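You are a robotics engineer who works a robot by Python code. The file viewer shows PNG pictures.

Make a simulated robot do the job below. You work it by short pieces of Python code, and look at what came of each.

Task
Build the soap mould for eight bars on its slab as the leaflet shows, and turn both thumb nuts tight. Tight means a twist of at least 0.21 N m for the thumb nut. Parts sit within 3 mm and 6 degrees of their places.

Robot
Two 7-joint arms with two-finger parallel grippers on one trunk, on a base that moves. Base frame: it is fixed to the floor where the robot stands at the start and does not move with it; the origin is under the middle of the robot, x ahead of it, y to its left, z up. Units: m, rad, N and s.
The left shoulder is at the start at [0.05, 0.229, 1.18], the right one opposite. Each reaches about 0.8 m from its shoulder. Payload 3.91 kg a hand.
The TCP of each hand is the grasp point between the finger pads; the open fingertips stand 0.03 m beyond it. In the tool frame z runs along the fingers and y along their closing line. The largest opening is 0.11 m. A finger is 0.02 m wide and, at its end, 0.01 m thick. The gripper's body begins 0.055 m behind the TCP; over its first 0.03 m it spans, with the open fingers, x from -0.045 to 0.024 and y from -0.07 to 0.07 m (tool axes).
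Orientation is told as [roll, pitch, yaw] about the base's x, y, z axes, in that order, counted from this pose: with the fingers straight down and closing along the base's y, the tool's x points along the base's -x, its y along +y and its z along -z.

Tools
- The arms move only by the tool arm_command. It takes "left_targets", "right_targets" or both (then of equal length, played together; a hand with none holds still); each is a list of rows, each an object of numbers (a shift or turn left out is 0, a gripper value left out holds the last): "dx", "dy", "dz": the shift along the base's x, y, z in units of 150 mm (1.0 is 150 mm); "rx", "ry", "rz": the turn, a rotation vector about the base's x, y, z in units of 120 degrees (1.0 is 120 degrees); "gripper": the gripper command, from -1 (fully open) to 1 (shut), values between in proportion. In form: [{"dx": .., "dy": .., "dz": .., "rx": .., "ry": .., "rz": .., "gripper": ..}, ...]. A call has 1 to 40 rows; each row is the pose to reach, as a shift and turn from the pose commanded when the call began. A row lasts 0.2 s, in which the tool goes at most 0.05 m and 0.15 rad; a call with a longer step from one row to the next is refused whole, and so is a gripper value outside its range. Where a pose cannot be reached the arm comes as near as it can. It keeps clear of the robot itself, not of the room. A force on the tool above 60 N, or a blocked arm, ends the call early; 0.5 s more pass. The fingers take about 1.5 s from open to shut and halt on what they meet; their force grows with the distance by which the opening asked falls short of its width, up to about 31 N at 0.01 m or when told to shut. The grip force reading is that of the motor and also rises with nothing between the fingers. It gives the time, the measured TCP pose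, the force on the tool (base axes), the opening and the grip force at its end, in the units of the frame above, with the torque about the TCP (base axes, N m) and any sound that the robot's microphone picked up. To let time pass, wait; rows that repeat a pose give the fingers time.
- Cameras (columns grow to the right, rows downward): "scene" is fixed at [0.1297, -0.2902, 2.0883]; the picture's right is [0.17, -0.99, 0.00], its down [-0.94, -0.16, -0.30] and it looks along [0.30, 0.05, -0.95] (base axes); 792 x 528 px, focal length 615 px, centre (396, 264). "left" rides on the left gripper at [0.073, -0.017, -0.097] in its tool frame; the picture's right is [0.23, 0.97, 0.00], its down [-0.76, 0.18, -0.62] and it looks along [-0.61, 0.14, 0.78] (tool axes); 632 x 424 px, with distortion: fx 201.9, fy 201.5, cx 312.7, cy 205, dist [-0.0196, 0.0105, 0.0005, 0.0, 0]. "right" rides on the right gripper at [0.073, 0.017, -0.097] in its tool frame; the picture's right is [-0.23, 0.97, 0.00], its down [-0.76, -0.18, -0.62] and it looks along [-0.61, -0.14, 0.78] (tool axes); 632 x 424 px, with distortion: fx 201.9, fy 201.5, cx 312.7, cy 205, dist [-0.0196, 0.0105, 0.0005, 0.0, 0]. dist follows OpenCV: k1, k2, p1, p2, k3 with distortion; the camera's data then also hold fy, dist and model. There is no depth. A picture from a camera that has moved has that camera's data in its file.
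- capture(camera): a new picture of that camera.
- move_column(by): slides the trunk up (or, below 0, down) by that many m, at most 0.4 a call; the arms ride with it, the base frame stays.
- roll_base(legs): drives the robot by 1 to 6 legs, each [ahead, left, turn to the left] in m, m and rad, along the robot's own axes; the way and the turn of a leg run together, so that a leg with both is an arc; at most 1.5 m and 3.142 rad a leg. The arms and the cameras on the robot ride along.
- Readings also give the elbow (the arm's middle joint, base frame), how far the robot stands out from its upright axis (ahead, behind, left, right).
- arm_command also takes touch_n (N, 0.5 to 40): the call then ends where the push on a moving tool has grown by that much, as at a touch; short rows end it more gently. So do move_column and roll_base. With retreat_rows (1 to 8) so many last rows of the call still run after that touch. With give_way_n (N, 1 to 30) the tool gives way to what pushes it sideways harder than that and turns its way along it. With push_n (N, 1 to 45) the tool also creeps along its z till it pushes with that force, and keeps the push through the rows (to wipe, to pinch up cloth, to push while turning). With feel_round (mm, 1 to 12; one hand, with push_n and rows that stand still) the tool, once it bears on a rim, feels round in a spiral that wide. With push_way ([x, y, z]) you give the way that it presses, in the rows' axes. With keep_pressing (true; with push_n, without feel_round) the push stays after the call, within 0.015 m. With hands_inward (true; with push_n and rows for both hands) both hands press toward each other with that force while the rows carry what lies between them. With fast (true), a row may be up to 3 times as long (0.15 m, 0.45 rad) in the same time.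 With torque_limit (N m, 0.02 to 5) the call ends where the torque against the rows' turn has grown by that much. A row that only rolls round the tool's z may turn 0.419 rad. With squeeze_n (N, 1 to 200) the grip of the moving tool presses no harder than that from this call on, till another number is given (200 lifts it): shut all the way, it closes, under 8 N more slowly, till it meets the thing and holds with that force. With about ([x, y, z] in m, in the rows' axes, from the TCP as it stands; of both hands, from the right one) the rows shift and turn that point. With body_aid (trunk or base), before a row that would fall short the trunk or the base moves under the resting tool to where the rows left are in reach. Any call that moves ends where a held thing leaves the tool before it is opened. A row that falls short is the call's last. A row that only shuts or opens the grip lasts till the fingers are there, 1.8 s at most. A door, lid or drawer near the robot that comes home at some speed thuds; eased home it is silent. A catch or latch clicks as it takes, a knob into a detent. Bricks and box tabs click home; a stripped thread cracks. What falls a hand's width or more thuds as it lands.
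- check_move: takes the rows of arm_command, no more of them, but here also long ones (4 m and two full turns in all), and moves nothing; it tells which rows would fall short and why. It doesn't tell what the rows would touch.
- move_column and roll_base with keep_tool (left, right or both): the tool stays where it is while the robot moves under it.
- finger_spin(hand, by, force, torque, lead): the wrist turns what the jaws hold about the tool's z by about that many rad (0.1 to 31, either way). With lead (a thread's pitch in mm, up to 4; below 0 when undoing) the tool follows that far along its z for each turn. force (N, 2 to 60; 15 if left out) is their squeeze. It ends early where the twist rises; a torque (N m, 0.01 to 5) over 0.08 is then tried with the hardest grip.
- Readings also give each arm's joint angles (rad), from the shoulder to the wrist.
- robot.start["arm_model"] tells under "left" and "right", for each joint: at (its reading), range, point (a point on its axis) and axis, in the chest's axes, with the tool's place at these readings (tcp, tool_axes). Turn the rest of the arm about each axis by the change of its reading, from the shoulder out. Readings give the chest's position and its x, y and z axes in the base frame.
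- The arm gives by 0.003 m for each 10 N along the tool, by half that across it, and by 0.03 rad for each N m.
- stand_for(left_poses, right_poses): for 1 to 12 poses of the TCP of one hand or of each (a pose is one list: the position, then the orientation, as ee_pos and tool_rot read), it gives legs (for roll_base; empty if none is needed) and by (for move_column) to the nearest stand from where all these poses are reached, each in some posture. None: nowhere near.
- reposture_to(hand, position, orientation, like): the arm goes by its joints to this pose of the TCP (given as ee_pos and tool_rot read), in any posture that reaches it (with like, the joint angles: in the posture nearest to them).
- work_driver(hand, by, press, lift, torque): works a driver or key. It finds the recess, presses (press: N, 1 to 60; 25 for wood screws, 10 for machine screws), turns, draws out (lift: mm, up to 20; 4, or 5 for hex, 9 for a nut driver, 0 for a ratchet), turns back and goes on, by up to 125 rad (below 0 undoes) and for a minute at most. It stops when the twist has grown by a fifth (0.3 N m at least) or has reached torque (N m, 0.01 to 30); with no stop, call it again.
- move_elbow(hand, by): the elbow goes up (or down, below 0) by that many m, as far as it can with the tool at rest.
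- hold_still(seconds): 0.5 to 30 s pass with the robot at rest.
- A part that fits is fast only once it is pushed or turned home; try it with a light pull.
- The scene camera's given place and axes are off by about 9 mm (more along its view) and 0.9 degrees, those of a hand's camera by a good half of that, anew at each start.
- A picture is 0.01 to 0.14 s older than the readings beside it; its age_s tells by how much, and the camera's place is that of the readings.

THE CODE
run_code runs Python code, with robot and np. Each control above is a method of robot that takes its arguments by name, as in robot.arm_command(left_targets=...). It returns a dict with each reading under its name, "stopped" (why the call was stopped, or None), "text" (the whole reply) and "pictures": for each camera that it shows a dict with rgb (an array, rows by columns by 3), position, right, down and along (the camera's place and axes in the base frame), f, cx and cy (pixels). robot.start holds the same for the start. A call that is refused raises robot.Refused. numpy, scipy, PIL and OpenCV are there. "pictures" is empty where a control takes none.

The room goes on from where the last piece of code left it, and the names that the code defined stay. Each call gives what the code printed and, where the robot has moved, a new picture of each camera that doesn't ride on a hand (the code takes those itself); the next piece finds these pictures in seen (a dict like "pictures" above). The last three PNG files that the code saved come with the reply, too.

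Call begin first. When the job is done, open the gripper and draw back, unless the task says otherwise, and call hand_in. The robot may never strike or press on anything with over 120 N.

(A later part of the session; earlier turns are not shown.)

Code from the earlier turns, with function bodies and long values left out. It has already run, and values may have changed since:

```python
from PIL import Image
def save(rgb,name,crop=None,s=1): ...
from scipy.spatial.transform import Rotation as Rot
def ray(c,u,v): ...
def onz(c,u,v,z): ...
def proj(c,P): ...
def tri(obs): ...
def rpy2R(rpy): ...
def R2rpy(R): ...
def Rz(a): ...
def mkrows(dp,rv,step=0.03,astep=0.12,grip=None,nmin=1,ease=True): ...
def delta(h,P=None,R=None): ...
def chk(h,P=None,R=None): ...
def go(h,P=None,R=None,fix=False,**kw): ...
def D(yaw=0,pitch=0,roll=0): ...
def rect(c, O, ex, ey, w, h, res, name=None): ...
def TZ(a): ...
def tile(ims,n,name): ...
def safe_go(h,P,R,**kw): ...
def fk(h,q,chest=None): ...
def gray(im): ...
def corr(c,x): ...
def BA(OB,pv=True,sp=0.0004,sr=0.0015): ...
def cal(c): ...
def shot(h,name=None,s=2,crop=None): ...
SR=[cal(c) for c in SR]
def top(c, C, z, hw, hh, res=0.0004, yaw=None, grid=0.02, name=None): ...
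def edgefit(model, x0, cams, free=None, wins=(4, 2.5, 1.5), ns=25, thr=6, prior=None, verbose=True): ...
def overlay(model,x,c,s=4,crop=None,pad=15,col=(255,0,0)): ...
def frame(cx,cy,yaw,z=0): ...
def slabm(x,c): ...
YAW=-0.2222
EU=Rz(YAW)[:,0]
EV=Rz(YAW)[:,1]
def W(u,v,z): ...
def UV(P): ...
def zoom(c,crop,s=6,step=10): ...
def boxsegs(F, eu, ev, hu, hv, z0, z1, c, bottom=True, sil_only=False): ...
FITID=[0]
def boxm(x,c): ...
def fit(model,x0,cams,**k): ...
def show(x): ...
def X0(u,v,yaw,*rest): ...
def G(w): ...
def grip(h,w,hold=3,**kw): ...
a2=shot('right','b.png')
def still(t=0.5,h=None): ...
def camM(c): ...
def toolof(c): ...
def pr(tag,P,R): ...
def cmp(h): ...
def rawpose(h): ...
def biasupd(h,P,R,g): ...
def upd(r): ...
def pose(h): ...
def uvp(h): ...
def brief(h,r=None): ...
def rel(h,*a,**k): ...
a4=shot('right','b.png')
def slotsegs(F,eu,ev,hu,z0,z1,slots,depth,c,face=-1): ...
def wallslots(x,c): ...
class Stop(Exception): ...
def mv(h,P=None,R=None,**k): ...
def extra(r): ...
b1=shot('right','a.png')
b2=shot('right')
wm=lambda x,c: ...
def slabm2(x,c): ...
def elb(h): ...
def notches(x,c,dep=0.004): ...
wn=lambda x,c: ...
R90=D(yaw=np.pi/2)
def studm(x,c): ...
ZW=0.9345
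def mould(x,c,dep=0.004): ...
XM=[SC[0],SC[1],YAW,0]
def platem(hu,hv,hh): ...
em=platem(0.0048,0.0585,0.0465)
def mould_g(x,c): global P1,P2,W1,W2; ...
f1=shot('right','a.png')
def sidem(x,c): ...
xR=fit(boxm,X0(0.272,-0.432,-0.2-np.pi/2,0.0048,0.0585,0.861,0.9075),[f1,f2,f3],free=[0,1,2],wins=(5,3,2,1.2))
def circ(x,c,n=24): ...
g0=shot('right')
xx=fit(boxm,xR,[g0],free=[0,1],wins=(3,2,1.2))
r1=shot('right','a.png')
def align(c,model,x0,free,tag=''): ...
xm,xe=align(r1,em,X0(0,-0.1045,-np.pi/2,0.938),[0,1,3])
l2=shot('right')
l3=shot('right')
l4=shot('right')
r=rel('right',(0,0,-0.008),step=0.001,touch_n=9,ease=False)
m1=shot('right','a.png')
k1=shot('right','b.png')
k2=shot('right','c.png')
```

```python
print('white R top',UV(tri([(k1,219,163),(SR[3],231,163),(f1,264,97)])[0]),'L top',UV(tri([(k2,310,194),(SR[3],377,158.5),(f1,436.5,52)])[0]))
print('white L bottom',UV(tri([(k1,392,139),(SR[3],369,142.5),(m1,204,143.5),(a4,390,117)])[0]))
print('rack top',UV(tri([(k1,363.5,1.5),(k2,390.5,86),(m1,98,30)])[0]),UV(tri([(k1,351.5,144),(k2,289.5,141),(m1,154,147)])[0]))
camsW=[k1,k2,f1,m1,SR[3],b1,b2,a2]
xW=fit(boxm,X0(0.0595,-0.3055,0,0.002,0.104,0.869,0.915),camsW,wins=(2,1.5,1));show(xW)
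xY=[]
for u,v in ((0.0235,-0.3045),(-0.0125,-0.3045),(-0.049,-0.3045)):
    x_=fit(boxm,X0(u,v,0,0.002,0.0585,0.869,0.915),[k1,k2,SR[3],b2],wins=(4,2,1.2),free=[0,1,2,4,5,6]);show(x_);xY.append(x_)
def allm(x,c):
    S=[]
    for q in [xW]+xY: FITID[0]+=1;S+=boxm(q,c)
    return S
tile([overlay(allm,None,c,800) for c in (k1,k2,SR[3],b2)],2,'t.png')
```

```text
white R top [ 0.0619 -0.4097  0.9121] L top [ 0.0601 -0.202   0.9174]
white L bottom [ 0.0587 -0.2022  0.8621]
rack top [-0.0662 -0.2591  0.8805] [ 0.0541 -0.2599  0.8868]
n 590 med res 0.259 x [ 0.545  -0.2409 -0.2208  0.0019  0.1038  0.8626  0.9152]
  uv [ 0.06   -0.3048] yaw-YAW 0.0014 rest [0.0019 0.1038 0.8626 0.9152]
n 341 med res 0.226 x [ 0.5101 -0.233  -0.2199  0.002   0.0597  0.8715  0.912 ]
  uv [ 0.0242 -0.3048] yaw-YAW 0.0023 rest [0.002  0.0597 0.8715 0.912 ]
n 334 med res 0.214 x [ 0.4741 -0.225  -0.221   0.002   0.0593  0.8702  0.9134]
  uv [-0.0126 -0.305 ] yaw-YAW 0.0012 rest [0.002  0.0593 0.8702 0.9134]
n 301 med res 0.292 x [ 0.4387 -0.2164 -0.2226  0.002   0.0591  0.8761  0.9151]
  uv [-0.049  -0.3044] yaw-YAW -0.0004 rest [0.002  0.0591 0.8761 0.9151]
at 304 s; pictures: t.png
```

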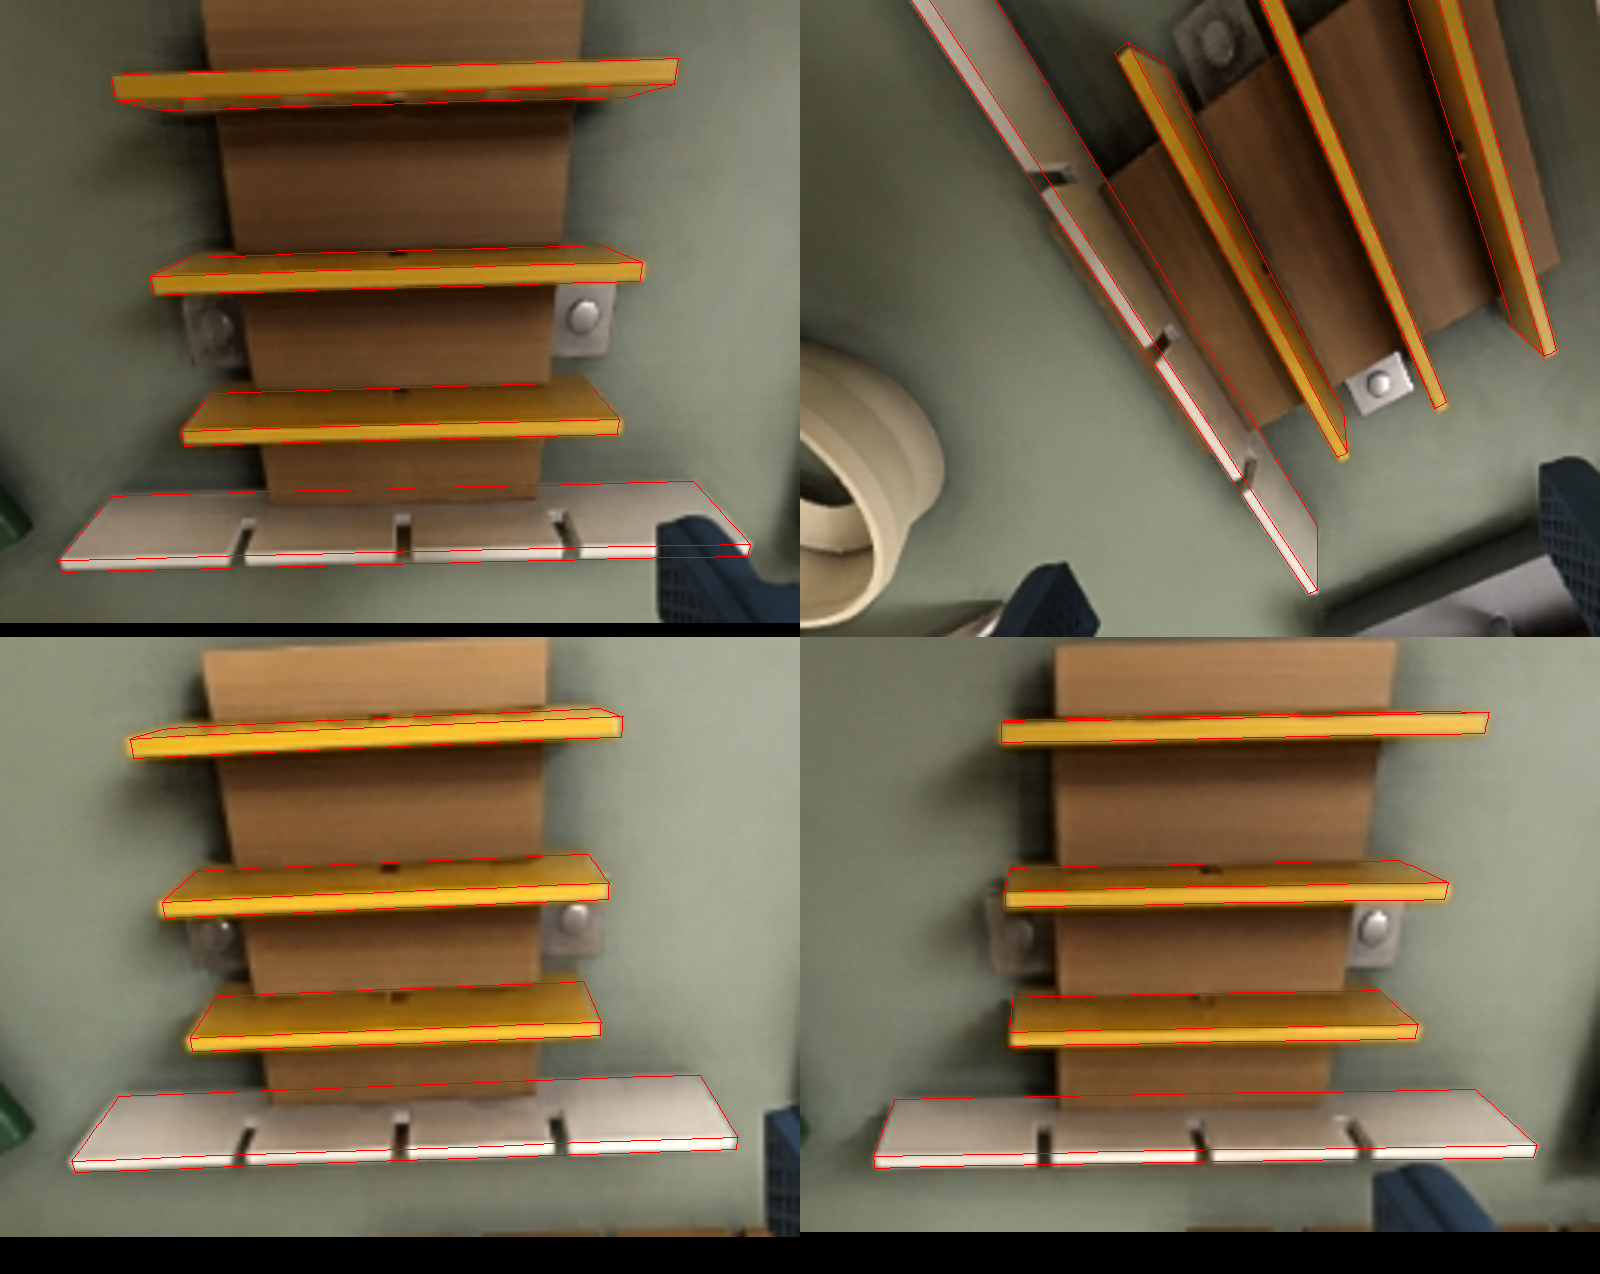

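```python
def endm(s):
    def m(x,c):
        F,eu,ev=frame(x[0],x[1],x[2]);z=x[3];hw,dp=x[4],x[5];t=0.005;S=[]
        S+=[(F(-0.054,s*t,z),F(0.054,s*t,z)),(F(-0.054,-s*t,z),F(-hw,-s*t,z)),(F(hw,-s*t,z),F(0.054,-s*t,z))]
        for e in (1,-1):
            S.append((F(e*hw,-s*t,z),F(e*hw,-s*t+s*dp,z)))
            S.append((F(e*0.059,-t,z),F(e*0.059,t,z),-e*eu))
        S.append((F(-hw,-s*t+s*dp,z),F(hw,-s*t+s*dp,z)))
        return S
    return m
xm=fit(mould,XM,[m1],wins=(2.5,1.5,1));show(xm)
xeL=fit(endm(1),X0(0,0.1045,0,0.9345,0.0025,0.005),[m1],wins=(2,1.2),free=[0,1,2,4,5]);show(xeL)
xeR=fit(endm(-1),X0(0,-0.1045,0,0.9345,0.0025,0.005),[m1],wins=(2,1.2),free=[0,1,2,4,5]);show(xeR)
tile([overlay(endm(1),xeL,m1,600),overlay(endm(-1),xeR,m1,600)],2,'t.png')
mv('right',W(0.060,-0.330,0.99),R90,grip=G(0.022),hold=4);elb('right')
k3=shot('right','a.png')
show(fit(boxm,xW,[k3],free=[0,1,2],wins=(2,1.2)))
```

```text
n 467 med res 0.196 x [ 0.5529  0.0709 -0.22    0.002 ]
  uv [-0.001  0.001] yaw-YAW 0.0022 rest [0.002]
n 90 med res 0.163 x [ 0.5759  0.1739 -0.2176  0.9345  0.0028  0.0042]
  uv [-0.0012  0.1065] yaw-YAW 0.0046 rest [0.9345 0.0028 0.0042]
n 91 med res 0.164 x [ 0.5301 -0.0315 -0.2266  0.9345  0.003   0.004 ]
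  uv [-0.0006 -0.1039] yaw-YAW -0.0044 rest [0.9345 0.003  0.004 ]
right t 305.9 uvz [ 0.0595 -0.3317  0.9882] rpy [-0.005 -0.004  1.566] F [ 0.3  0.1 -0.1] T [0.01 0.02 0.05] w 0.022 gf 0.1 stop None
  elbow [-0.0898 -0.5901  1.2202] [1.721, 1.0, -1.796, 2.119, 1.585, -1.44, -0.457]
n 54 med res 0.224 x [ 0.5454 -0.239  -0.225   0.0019  0.1038  0.8626  0.9152]
  uv [ 0.06   -0.3029] yaw-YAW -0.0028 rest [0.0019 0.1038 0.8626 0.9152]
at 306 s; pictures: scene, t.png, a.png
```

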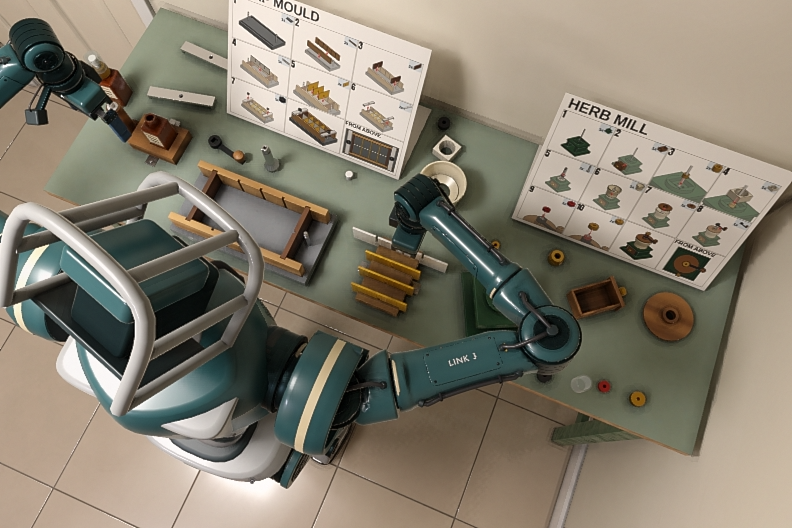

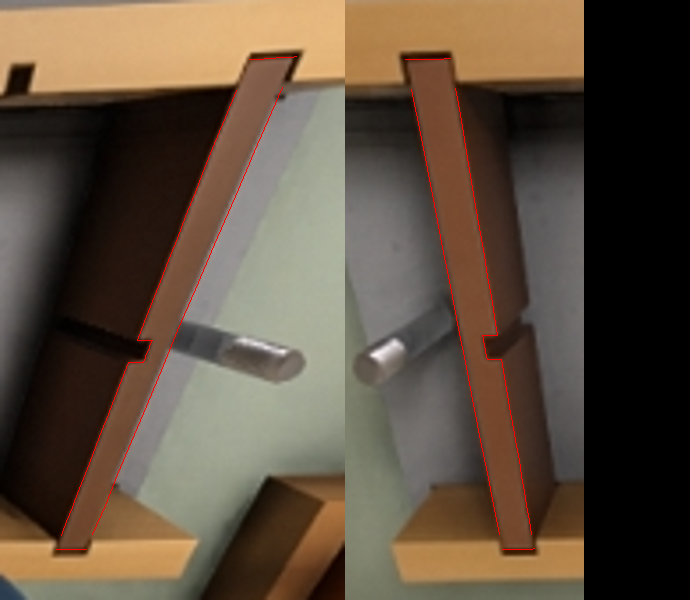

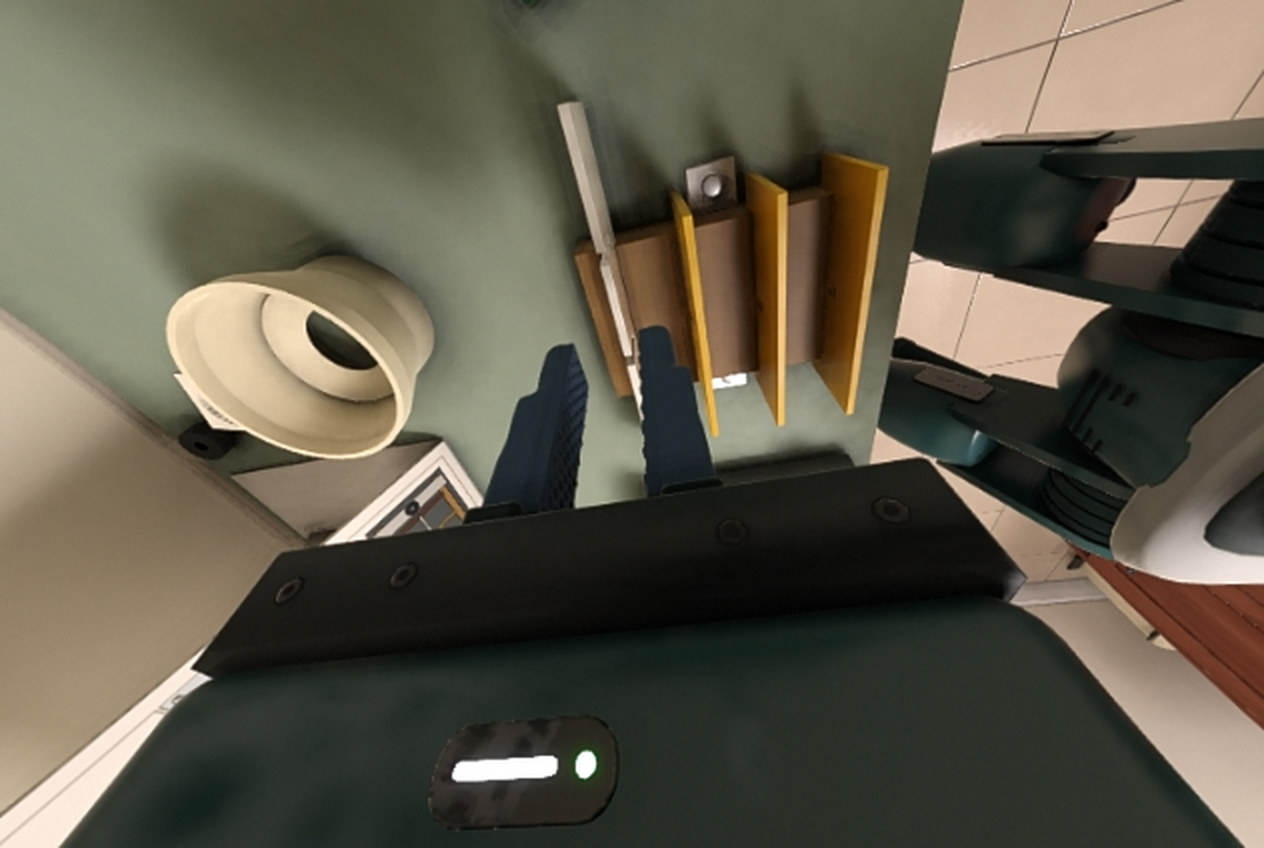

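```python
mv('right',W(0.0597,-0.330,0.955),R90,step=0.012)
mv('right',W(0.0597,-0.330,0.9225),R90,step=0.008,touch_n=4);elb('right')
grip('right',0.0)
PG=pose('right');g0=shot('right')
rel('right',(0,0,0.008),step=0.002,hold=2,touch_n=8)
r=rel('right',(0,0,0.03),step=0.004,hold=1,touch_n=8)
g1=shot('right','a.png')
```

```text
right t 307.3 uvz [ 0.0596 -0.33    0.956 ] rpy [ 0.002 -0.001  1.575] F [-0.7  0.2  0.2] T [ 0.02  0.01 -0.04] w 0.022 gf 0.1 stop None
right t 309.2 uvz [ 0.0609 -0.3294  0.9233] rpy [ 0.001 -0.     1.574] F [1.7 0.9 0.1] T [ 0.03  0.01 -0.02] w 0.022 gf 0.0 stop None
  elbow [-0.0811 -0.5812  1.1883] [1.58, 0.963, -1.855, 2.073, 1.44, -1.328, -0.449]
right t 310.4 uvz [ 0.0595 -0.329   0.9234] rpy [ 0.006 -0.     1.574] F [-1.6 -0.2 -0.1] T [ 0.02  0.12 -0.01] w 0.0031 gf 31.1 stop None
right t 312.2 uvz [ 0.0581 -0.3293  0.9324] rpy [0.008 0.    1.575] F [-2.3 -0.2 -0.9] T [-0.    0.1  -0.02] w 0.0031 gf 30.9 stop None
right t 314.6 uvz [ 0.059  -0.3299  0.9624] rpy [0.002 0.    1.575] F [ 0.1  0.2 -0.6] T [-0.05  0.02  0.  ] w 0.0031 gf 31.1 stop None
at 315 s; pictures: scene, a.png
```

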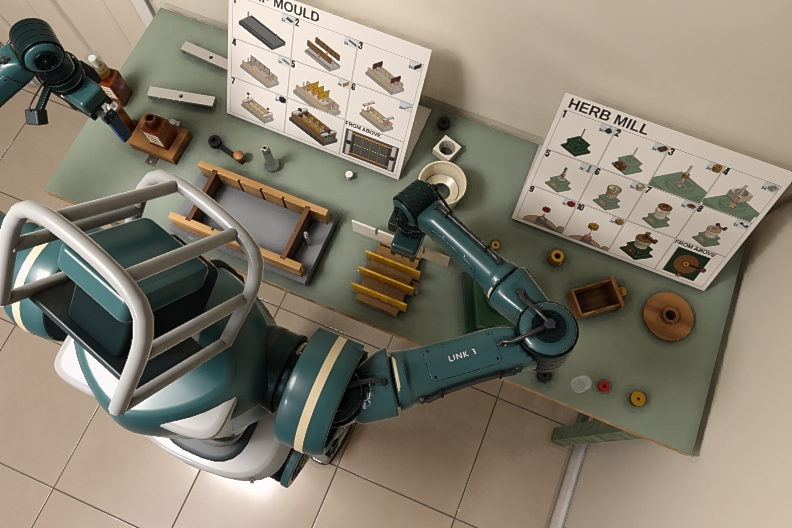

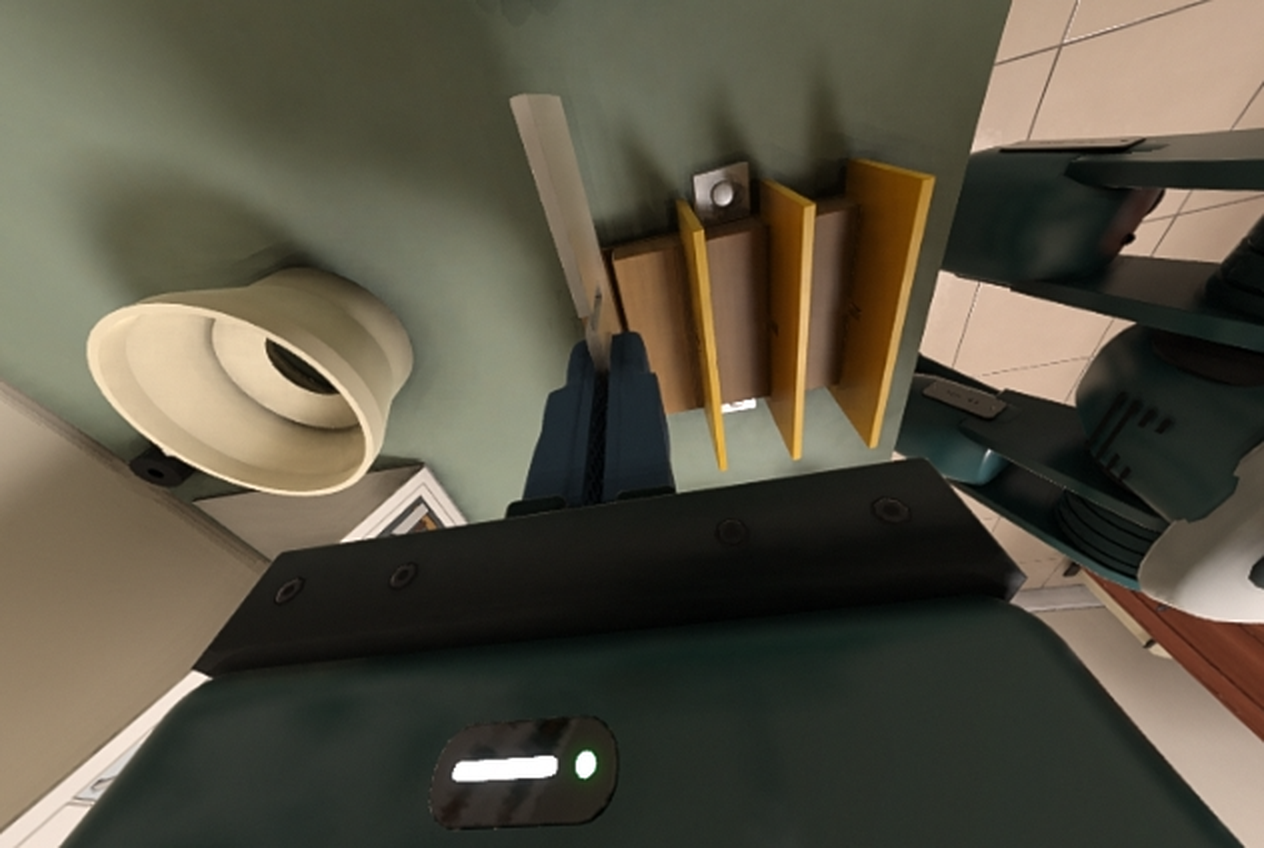

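```python
mv('right',W(0.059,-0.33,1.028),R90,step=0.012)
mv('right',W(0.0,-0.025,1.028),R90,step=0.015);elb('right')
mv('right',W(0.0,-0.025,1.002),R90,step=0.008,hold=1)
safe_go('left',W(0.0,0.16,1.03),D(yaw=-0.3,pitch=-0.2),hold=1);elb('left')
r1=shot('right','a.png');l1=shot('left','b.png')
```

```text
right t 316.5 uvz [ 0.0592 -0.3303  1.0275] rpy [ 0.002 -0.     1.564] F [ 0.3 -0.  -1.1] T [ 0.03 -0.06  0.  ] w 0.0031 gf 31.4 stop None
right t 321.4 uvz [ 0.0001 -0.024   1.0263] rpy [-0.006  0.     1.573] F [-0.  -0.4 -0.9] T [-0.03  0.01 -0.03] w 0.0031 gf 31.1 stop None
  elbow [ 0.0301 -0.3181  1.2505] [1.744, 0.007, -1.658, 1.766, 1.719, -1.456, 0.169]
right t 322.9 uvz [ 0.0001 -0.0239  1.0032] rpy [0.002 0.001 1.573] F [ 0.1  0.6 -0.4] T [-0.01 -0.02 -0.02] w 0.0031 gf 31.0 stop None
left t 324.7 uvz [-0.0003  0.1599  1.0294] rpy [-0.001 -0.196 -0.298] F [-0.2 -0.5 -0.2] T [-0.02 -0.    0.01] w 0.1099 gf 0.0 stop None
  elbow [-0.1968  0.4176  1.1613] [0.99, 1.354, -0.871, 2.447, 1.461, -1.6, 0.742]
at 325 s; pictures: scene, a.png, b.png
```

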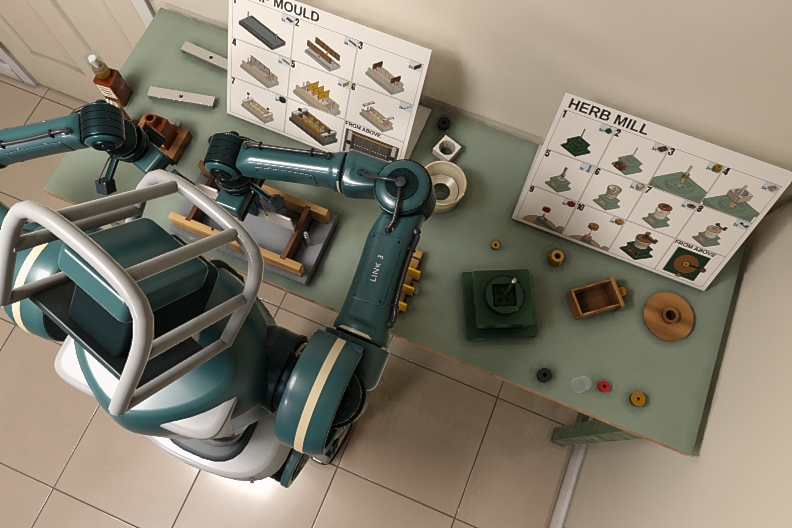

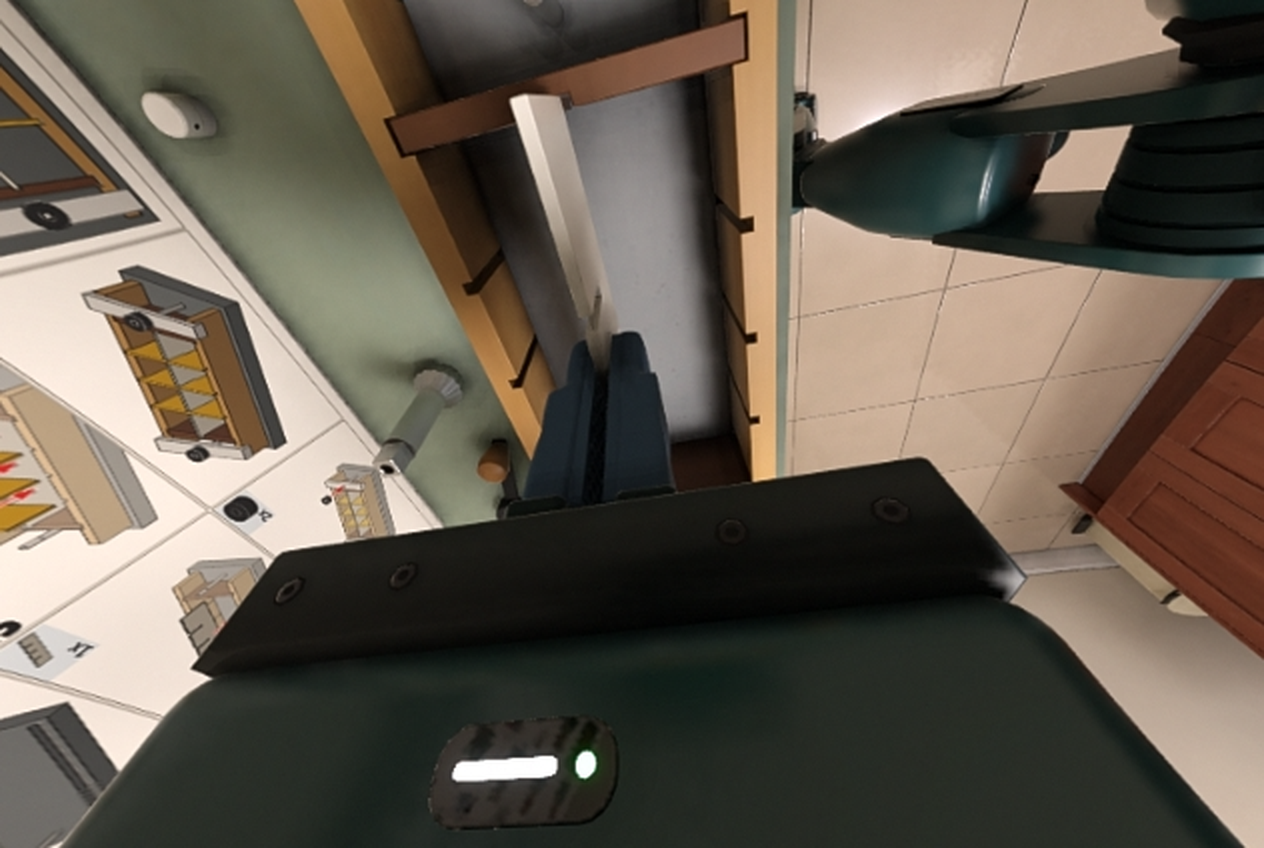

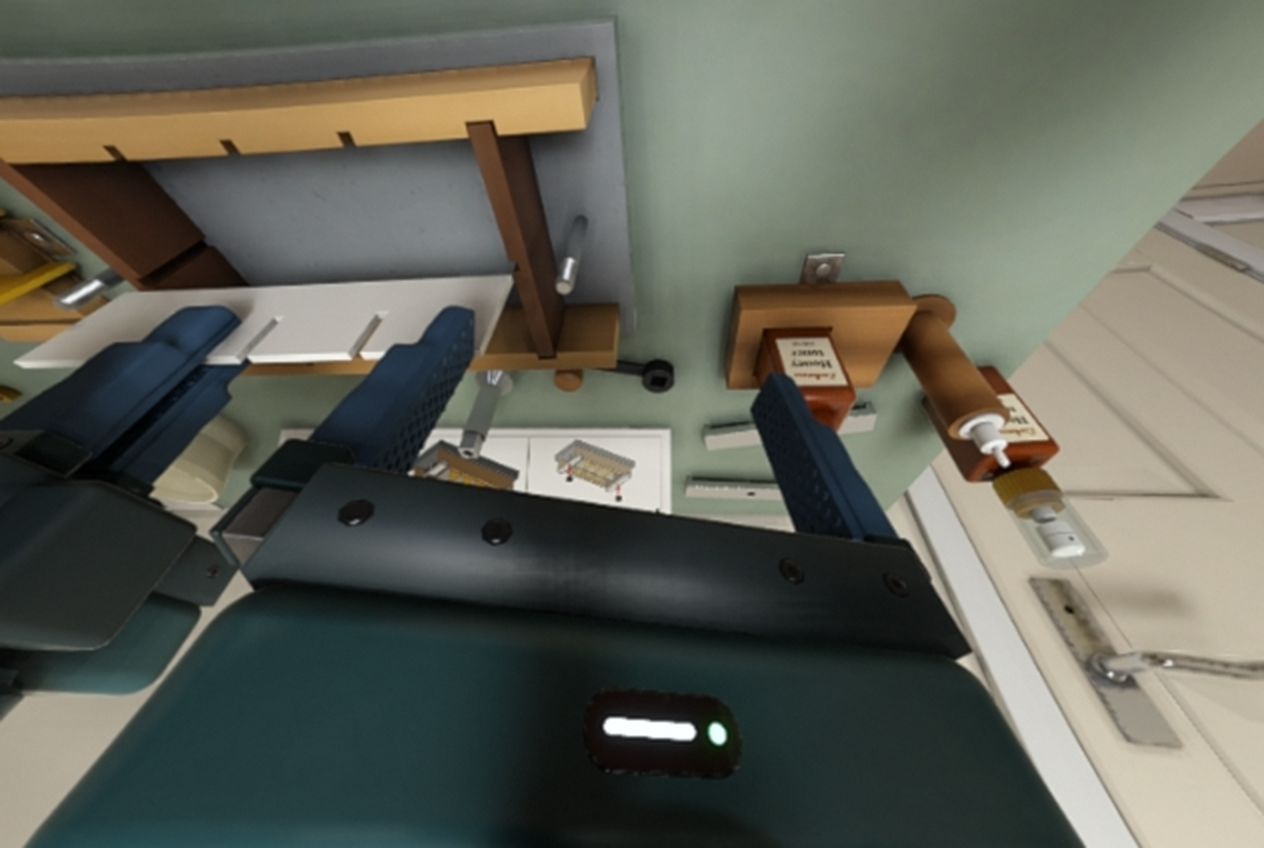

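```python
def ends_static(c):
    S=[]
    for s in (1,-1): S+=endm(s)(X0(0,s*0.1048,0,ZW,0.0028,0.0042),c)
    return S
def static(c): return mould(XM,c)+ends_static(c)
def locate(c,stat=None,verbose=True):
    stat=stat or static
    S0_=stat(c);O=np.array(c['position'])
    def m(x,cc):
        R=Rot.from_rotvec(x[3:]).as_matrix()
        return [None if s is None else (O+R@(np.array(s[0])-O)+x[:3],O+R@(np.array(s[1])-O)+x[:3],*s[2:]) for s in S0_]
    x=edgefit(m,np.zeros(6),[c],wins=(2.5,1.5,1),prior=[200]*3+[120]*3,verbose=False)
    R=Rot.from_rotvec(x[3:]).as_matrix();d={k:v for k,v in c.items() if k!='viscache'}
    d['position']=O-R.T@x[:3]
    for k in ('right','down','along'): d[k]=R.T@c[k]
    if verbose: print('  locate',c['hand'],np.round(Rz(-YAW)@x[:3]*1000,2),np.round(Rz(-YAW)@x[3:]*1000,1))
    return d
def plate6(hu,hv):
    # x: cx,cy,yaw,zbottom,height,tilt about long axis, tilt about normal
    def m(x,c):
        R=Rz(x[2])@Rot.from_euler('yx',[x[5],x[6]]).as_matrix();O=np.array([x[0],x[1],x[3]])
        F=lambda u,v,w=0:O+R@np.array([u,v,w])
        return boxsegs(F,R[:,0],R[:,1],hu,hv,0,x[4],c)
    return m
r1c,l1c=locate(r1),locate(l1)
wmod=plate6(0.002,0.1038)
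xd=fit(wmod,X0(0,0.001,0,0.946,0.049,0,0),[r1c,l1c],wins=(3,2,1.2));show(xd)
pr('cam',*toolof(r1c))
tile([overlay(lambda x,c:static(c)+wmod(xd,c),None,r1c,6,crop=(190,0,390,130)),overlay(lambda x,c:static(c)+wmod(xd,c),None,l1c,4,crop=(0,50,300,200))],1,'t.png')
```

```text
locate right [-1.26  3.18  2.08] [-8.7 -3.  -1.7]
  locate left [-2.28 -0.04  1.48] [ 2.9 -7.2  1.6]
n 126 med res 0.16 x [ 0.5553  0.0701 -0.2236  0.9427  0.0534  0.0006 -0.0075]
  uv [0.0016 0.0008] yaw-YAW -0.0014 rest [ 0.9427  0.0534  0.0006 -0.0075]
  cam   [ 0.0015 -0.0254  1.0016] [ 0.0062 -0.0065  1.5744]
at 325 s; pictures: t.png
```

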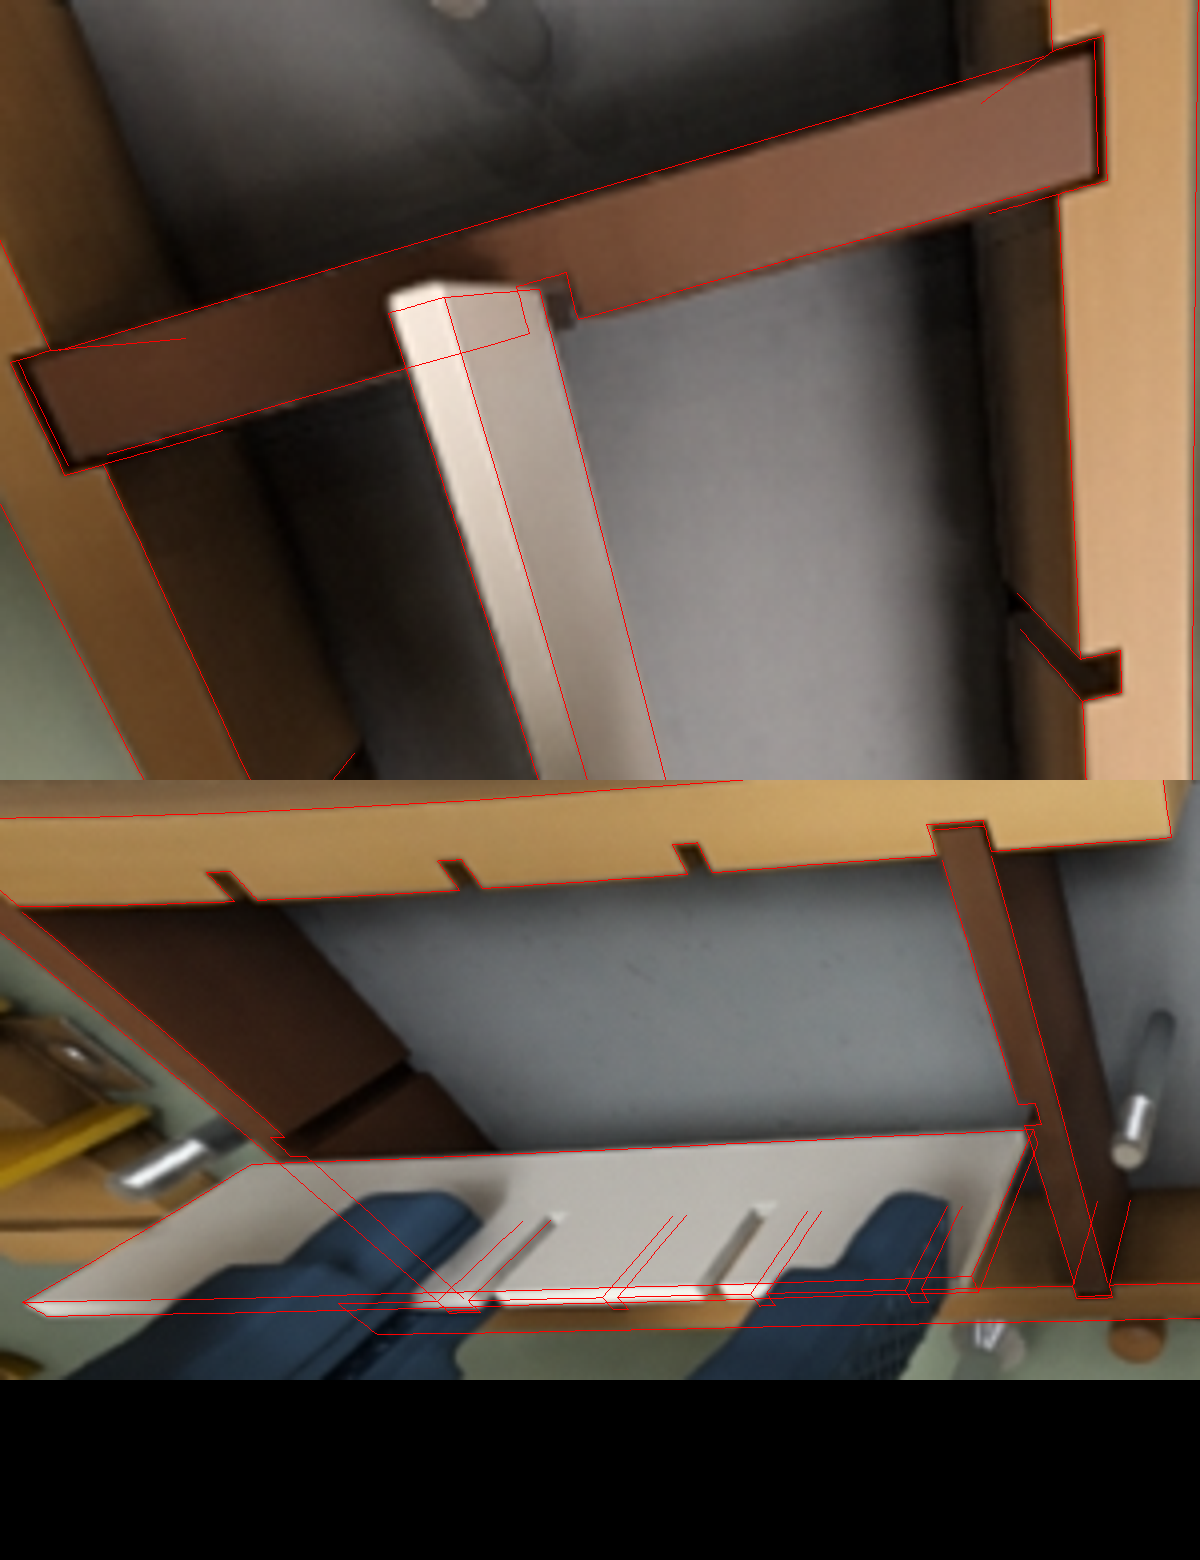

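```python
rel('right',-EU*0.0015-EV*0.0003+np.array([0,0,-0.0055]),step=0.002,hold=1,touch_n=3)
r2=shot('right');l2=shot('left')
r2c,l2c=locate(r2),locate(l2)
x0=xd.copy();x0[:2]=W(0,0.0005,0)[:2];x0[3]-=0.0055
xd2=fit(wmod,x0,[r2c,l2c],wins=(3,2,1.2));show(xd2)
tile([zoom(r2,(240,25,310,85),10,10),zoom(l2,(225,110,295,170),10,10)],2,'t.png')
```

```text
right t 326.1 uvz [-0.001  -0.0249  0.9975] rpy [0.002 0.003 1.573] F [-0.3 -0.1 -0.1] T [ 0.02 -0.02  0.02] w 0.0031 gf 30.6 stop None
  locate right [-2.18  1.81  1.96] [-2.8 -5.  -1. ]
  locate left [-1.94 -0.04  1.77] [ 3.3 -5.2  1.6]
n 137 med res 0.154 x [ 0.5539  0.0695 -0.2242  0.9367  0.0533  0.0004 -0.008 ]
  uv [ 0.0004 -0.0001] yaw-YAW -0.002 rest [ 0.9367  0.0533  0.0004 -0.008 ]
at 326 s; pictures: scene, t.png
```

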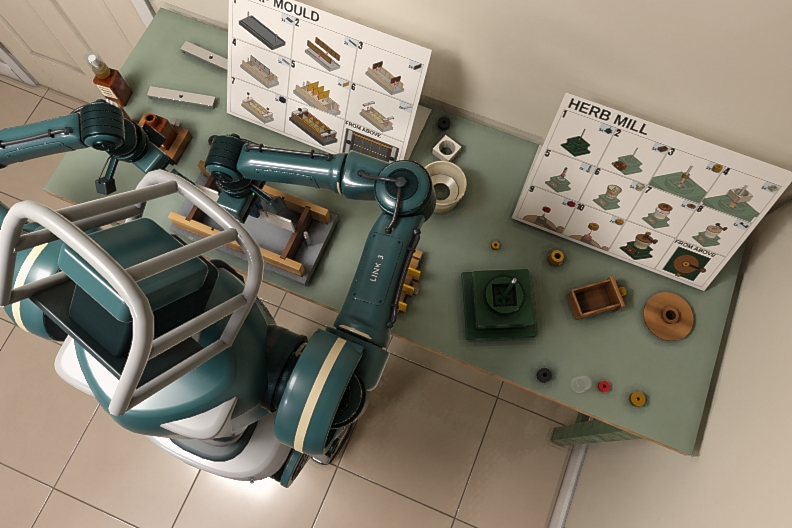

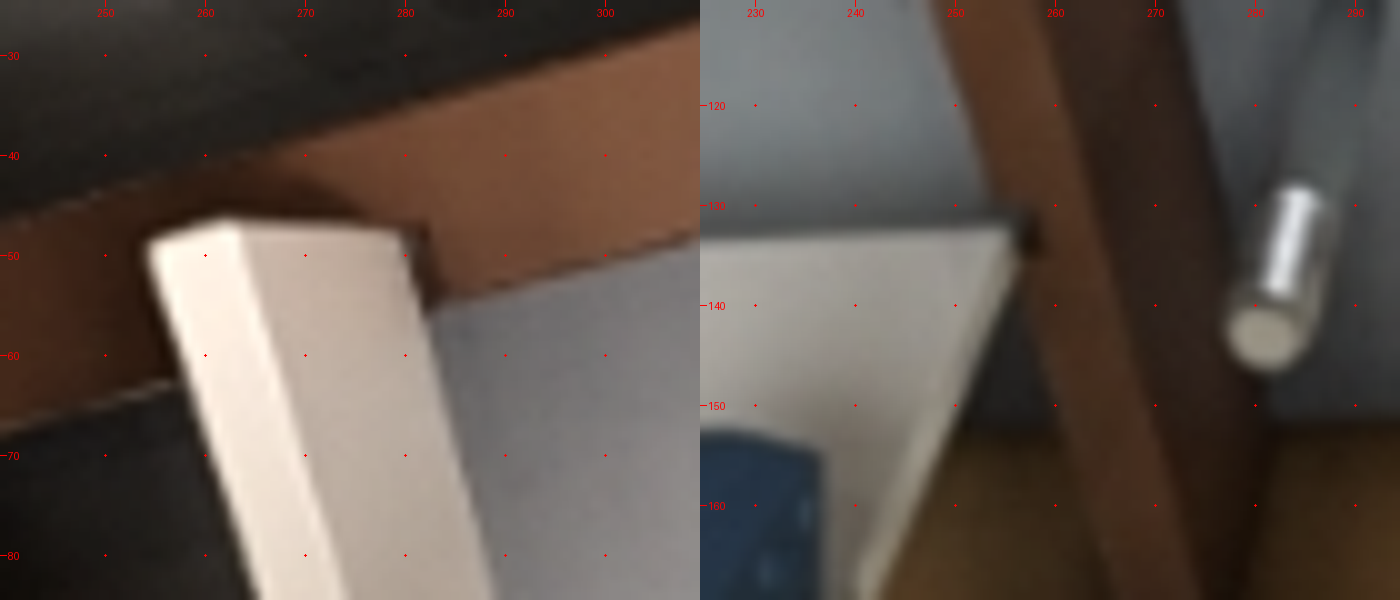

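```python
rel('right',-EU*0.0003+EV*0.0006+np.array([0,0,-0.001]),hold=1,touch_n=3)
r=rel('right',(0,0,-0.010),step=0.0015,touch_n=3,ease=False)
r3=shot('right');l3=shot('left')
if not r['stopped']:
    r=rel('right',(0,0,-0.046),step=0.003,touch_n=5,ease=False)
r4=shot('right');l4=shot('left')
tile([zoom(r3,(240,25,310,85),8,10),zoom(l3,(225,110,295,170),8,10),zoom(r4,(240,25,310,85),8,10),zoom(l4,(225,110,295,170),8,10)],2,'t.png')
```

```text
right t 326.7 uvz [-0.0009 -0.025   0.9966] rpy [0.002 0.002 1.572] F [-0.   0.6 -0.7] T [ 0.01 -0.02  0.01] w 0.0031 gf 31.2 stop None
right t 328.4 uvz [-0.0016 -0.0242  0.9868] rpy [0.003 0.001 1.574] F [-1.1  0.3 -0.7] T [-0.05  0.02 -0.03] w 0.0031 gf 31.1 stop None
right t 332.1 uvz [-0.0005 -0.0245  0.9459] rpy [0.003 0.001 1.572] F [-0.1  0.2  0.8] T [-0.05 -0.   -0.01] w 0.0031 gf 31.2 stop stopped in row 16 (right hand): the force on the tool changed by as much as was asked; the commanded pose now lies on the row's line, as far along as the tool got
at 332 s; pictures: scene, t.png
```

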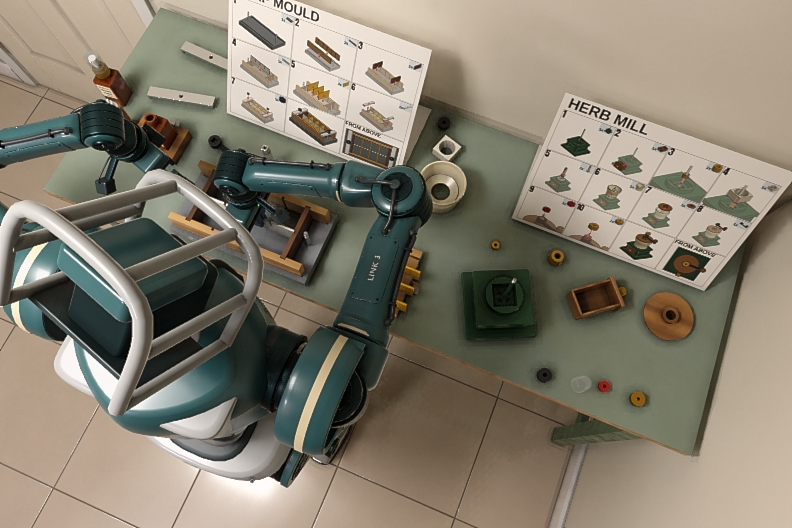

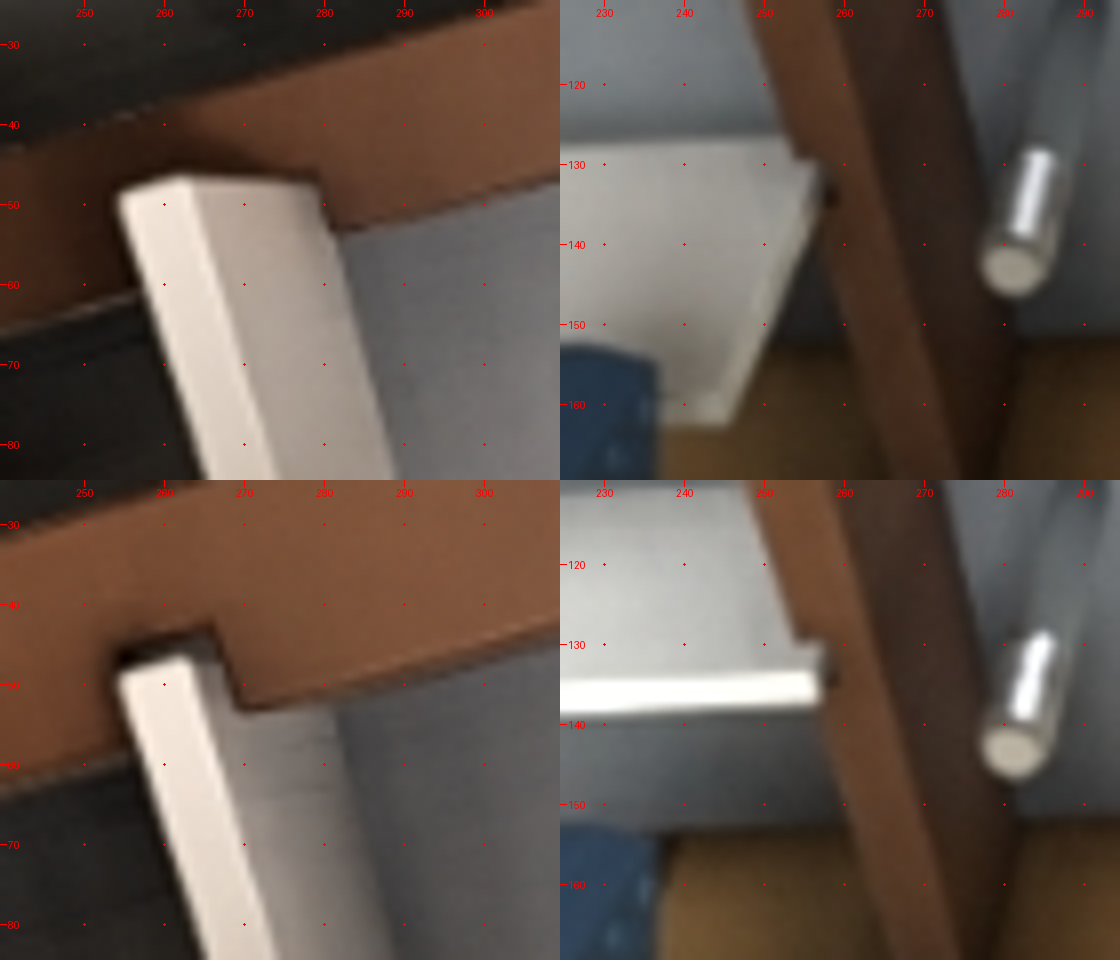

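```python
r=rel('right',(0,0,-0.008),step=0.001,touch_n=9,ease=False)
grip('right',0.018)
mv('right',W(0.0,-0.0245,1.03),step=0.015)
mv('left',W(-0.02,0.27,1.10),D(yaw=-0.2))
mv('right',W(0.03,-0.02,1.03),D(yaw=0.2),grip=-1,hold=2)
m2=shot('right','a.png')
m2c=locate(m2)
def wslots(x,c):
    F,eu,ev=frame(x[0],x[1],x[2]);z=x[3];S=[];hw=x[5];ed=[-0.1]
    for vc in (-x[4],0,x[4]):
        ed+=[vc-hw,vc+hw]
        for e in (1,-1): S.append((F(-0.002,vc+e*hw,z),F(0.002,vc+e*hw,z),e*ev))
    ed.append(0.1)
    for a,b in zip(ed[::2],ed[1::2]):
        S.append((F(0.002,a,z),F(0.002,b,z),-eu));S.append((F(-0.002,a,z),F(-0.002,b,z),eu))
    return S
xws=fit(wslots,X0(0,0,0,0.938,0.05,0.0028),[m2c,locate(l4)],wins=(2,1.2));show(xws)
Image.fromarray(overlay(wslots,xws,m2c,1400)).save('t.png')
```

```text
right t 333.7 uvz [-0.0012 -0.0244  0.946 ] rpy [0.003 0.    1.574] F [-0.5 -0.6 -0.2] T [ 0.03  0.01 -0.02] w 0.0031 gf 31.2 stop stopped in row 5 (right hand): the force on the tool changed by as much as was asked; the commanded pose now lies on the row's line, as far along as the tool got
right t 334.6 uvz [-0.0009 -0.0257  0.9457] rpy [0.003 0.002 1.575] F [-0.1 -0.2 -0.1] T [ 0.   -0.01 -0.02] w 0.0178 gf 0.0 stop None
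right t 336.6 uvz [-0.     -0.0239  1.0311] rpy [0.002 0.001 1.572] F [ 1.1 -0.2  0. ] T [-0.    0.01 -0.02] w 0.0178 gf 0.2 stop None
left t 338.6 uvz [-0.0206  0.2719  1.1005] rpy [-0.001 -0.002 -0.195] F [ 0.1 -0.2 -0.8] T [-0.02 -0.    0.  ] w 0.1099 gf 0.1 stop None
right t 341.8 uvz [ 0.03   -0.0199  1.0302] rpy [0.001 0.003 0.194] F [-0.   0.3  0.2] T [-0.03  0.04  0.  ] w 0.1096 gf 0.1 stop None
  locate right [-2.98  0.78 -0.03] [  1.1 -12.4  -0.3]
  locate left [-2.03 -0.15  1.93] [ 3.5 -5.   1.8]
n 349 med res 0.146 x [ 0.5536  0.0696 -0.2196  0.9393  0.0502  0.0025]
  uv [-0.     -0.0001] yaw-YAW 0.0026 rest [0.9393 0.0502 0.0025]
at 342 s; pictures: scene, a.png, t.png
```

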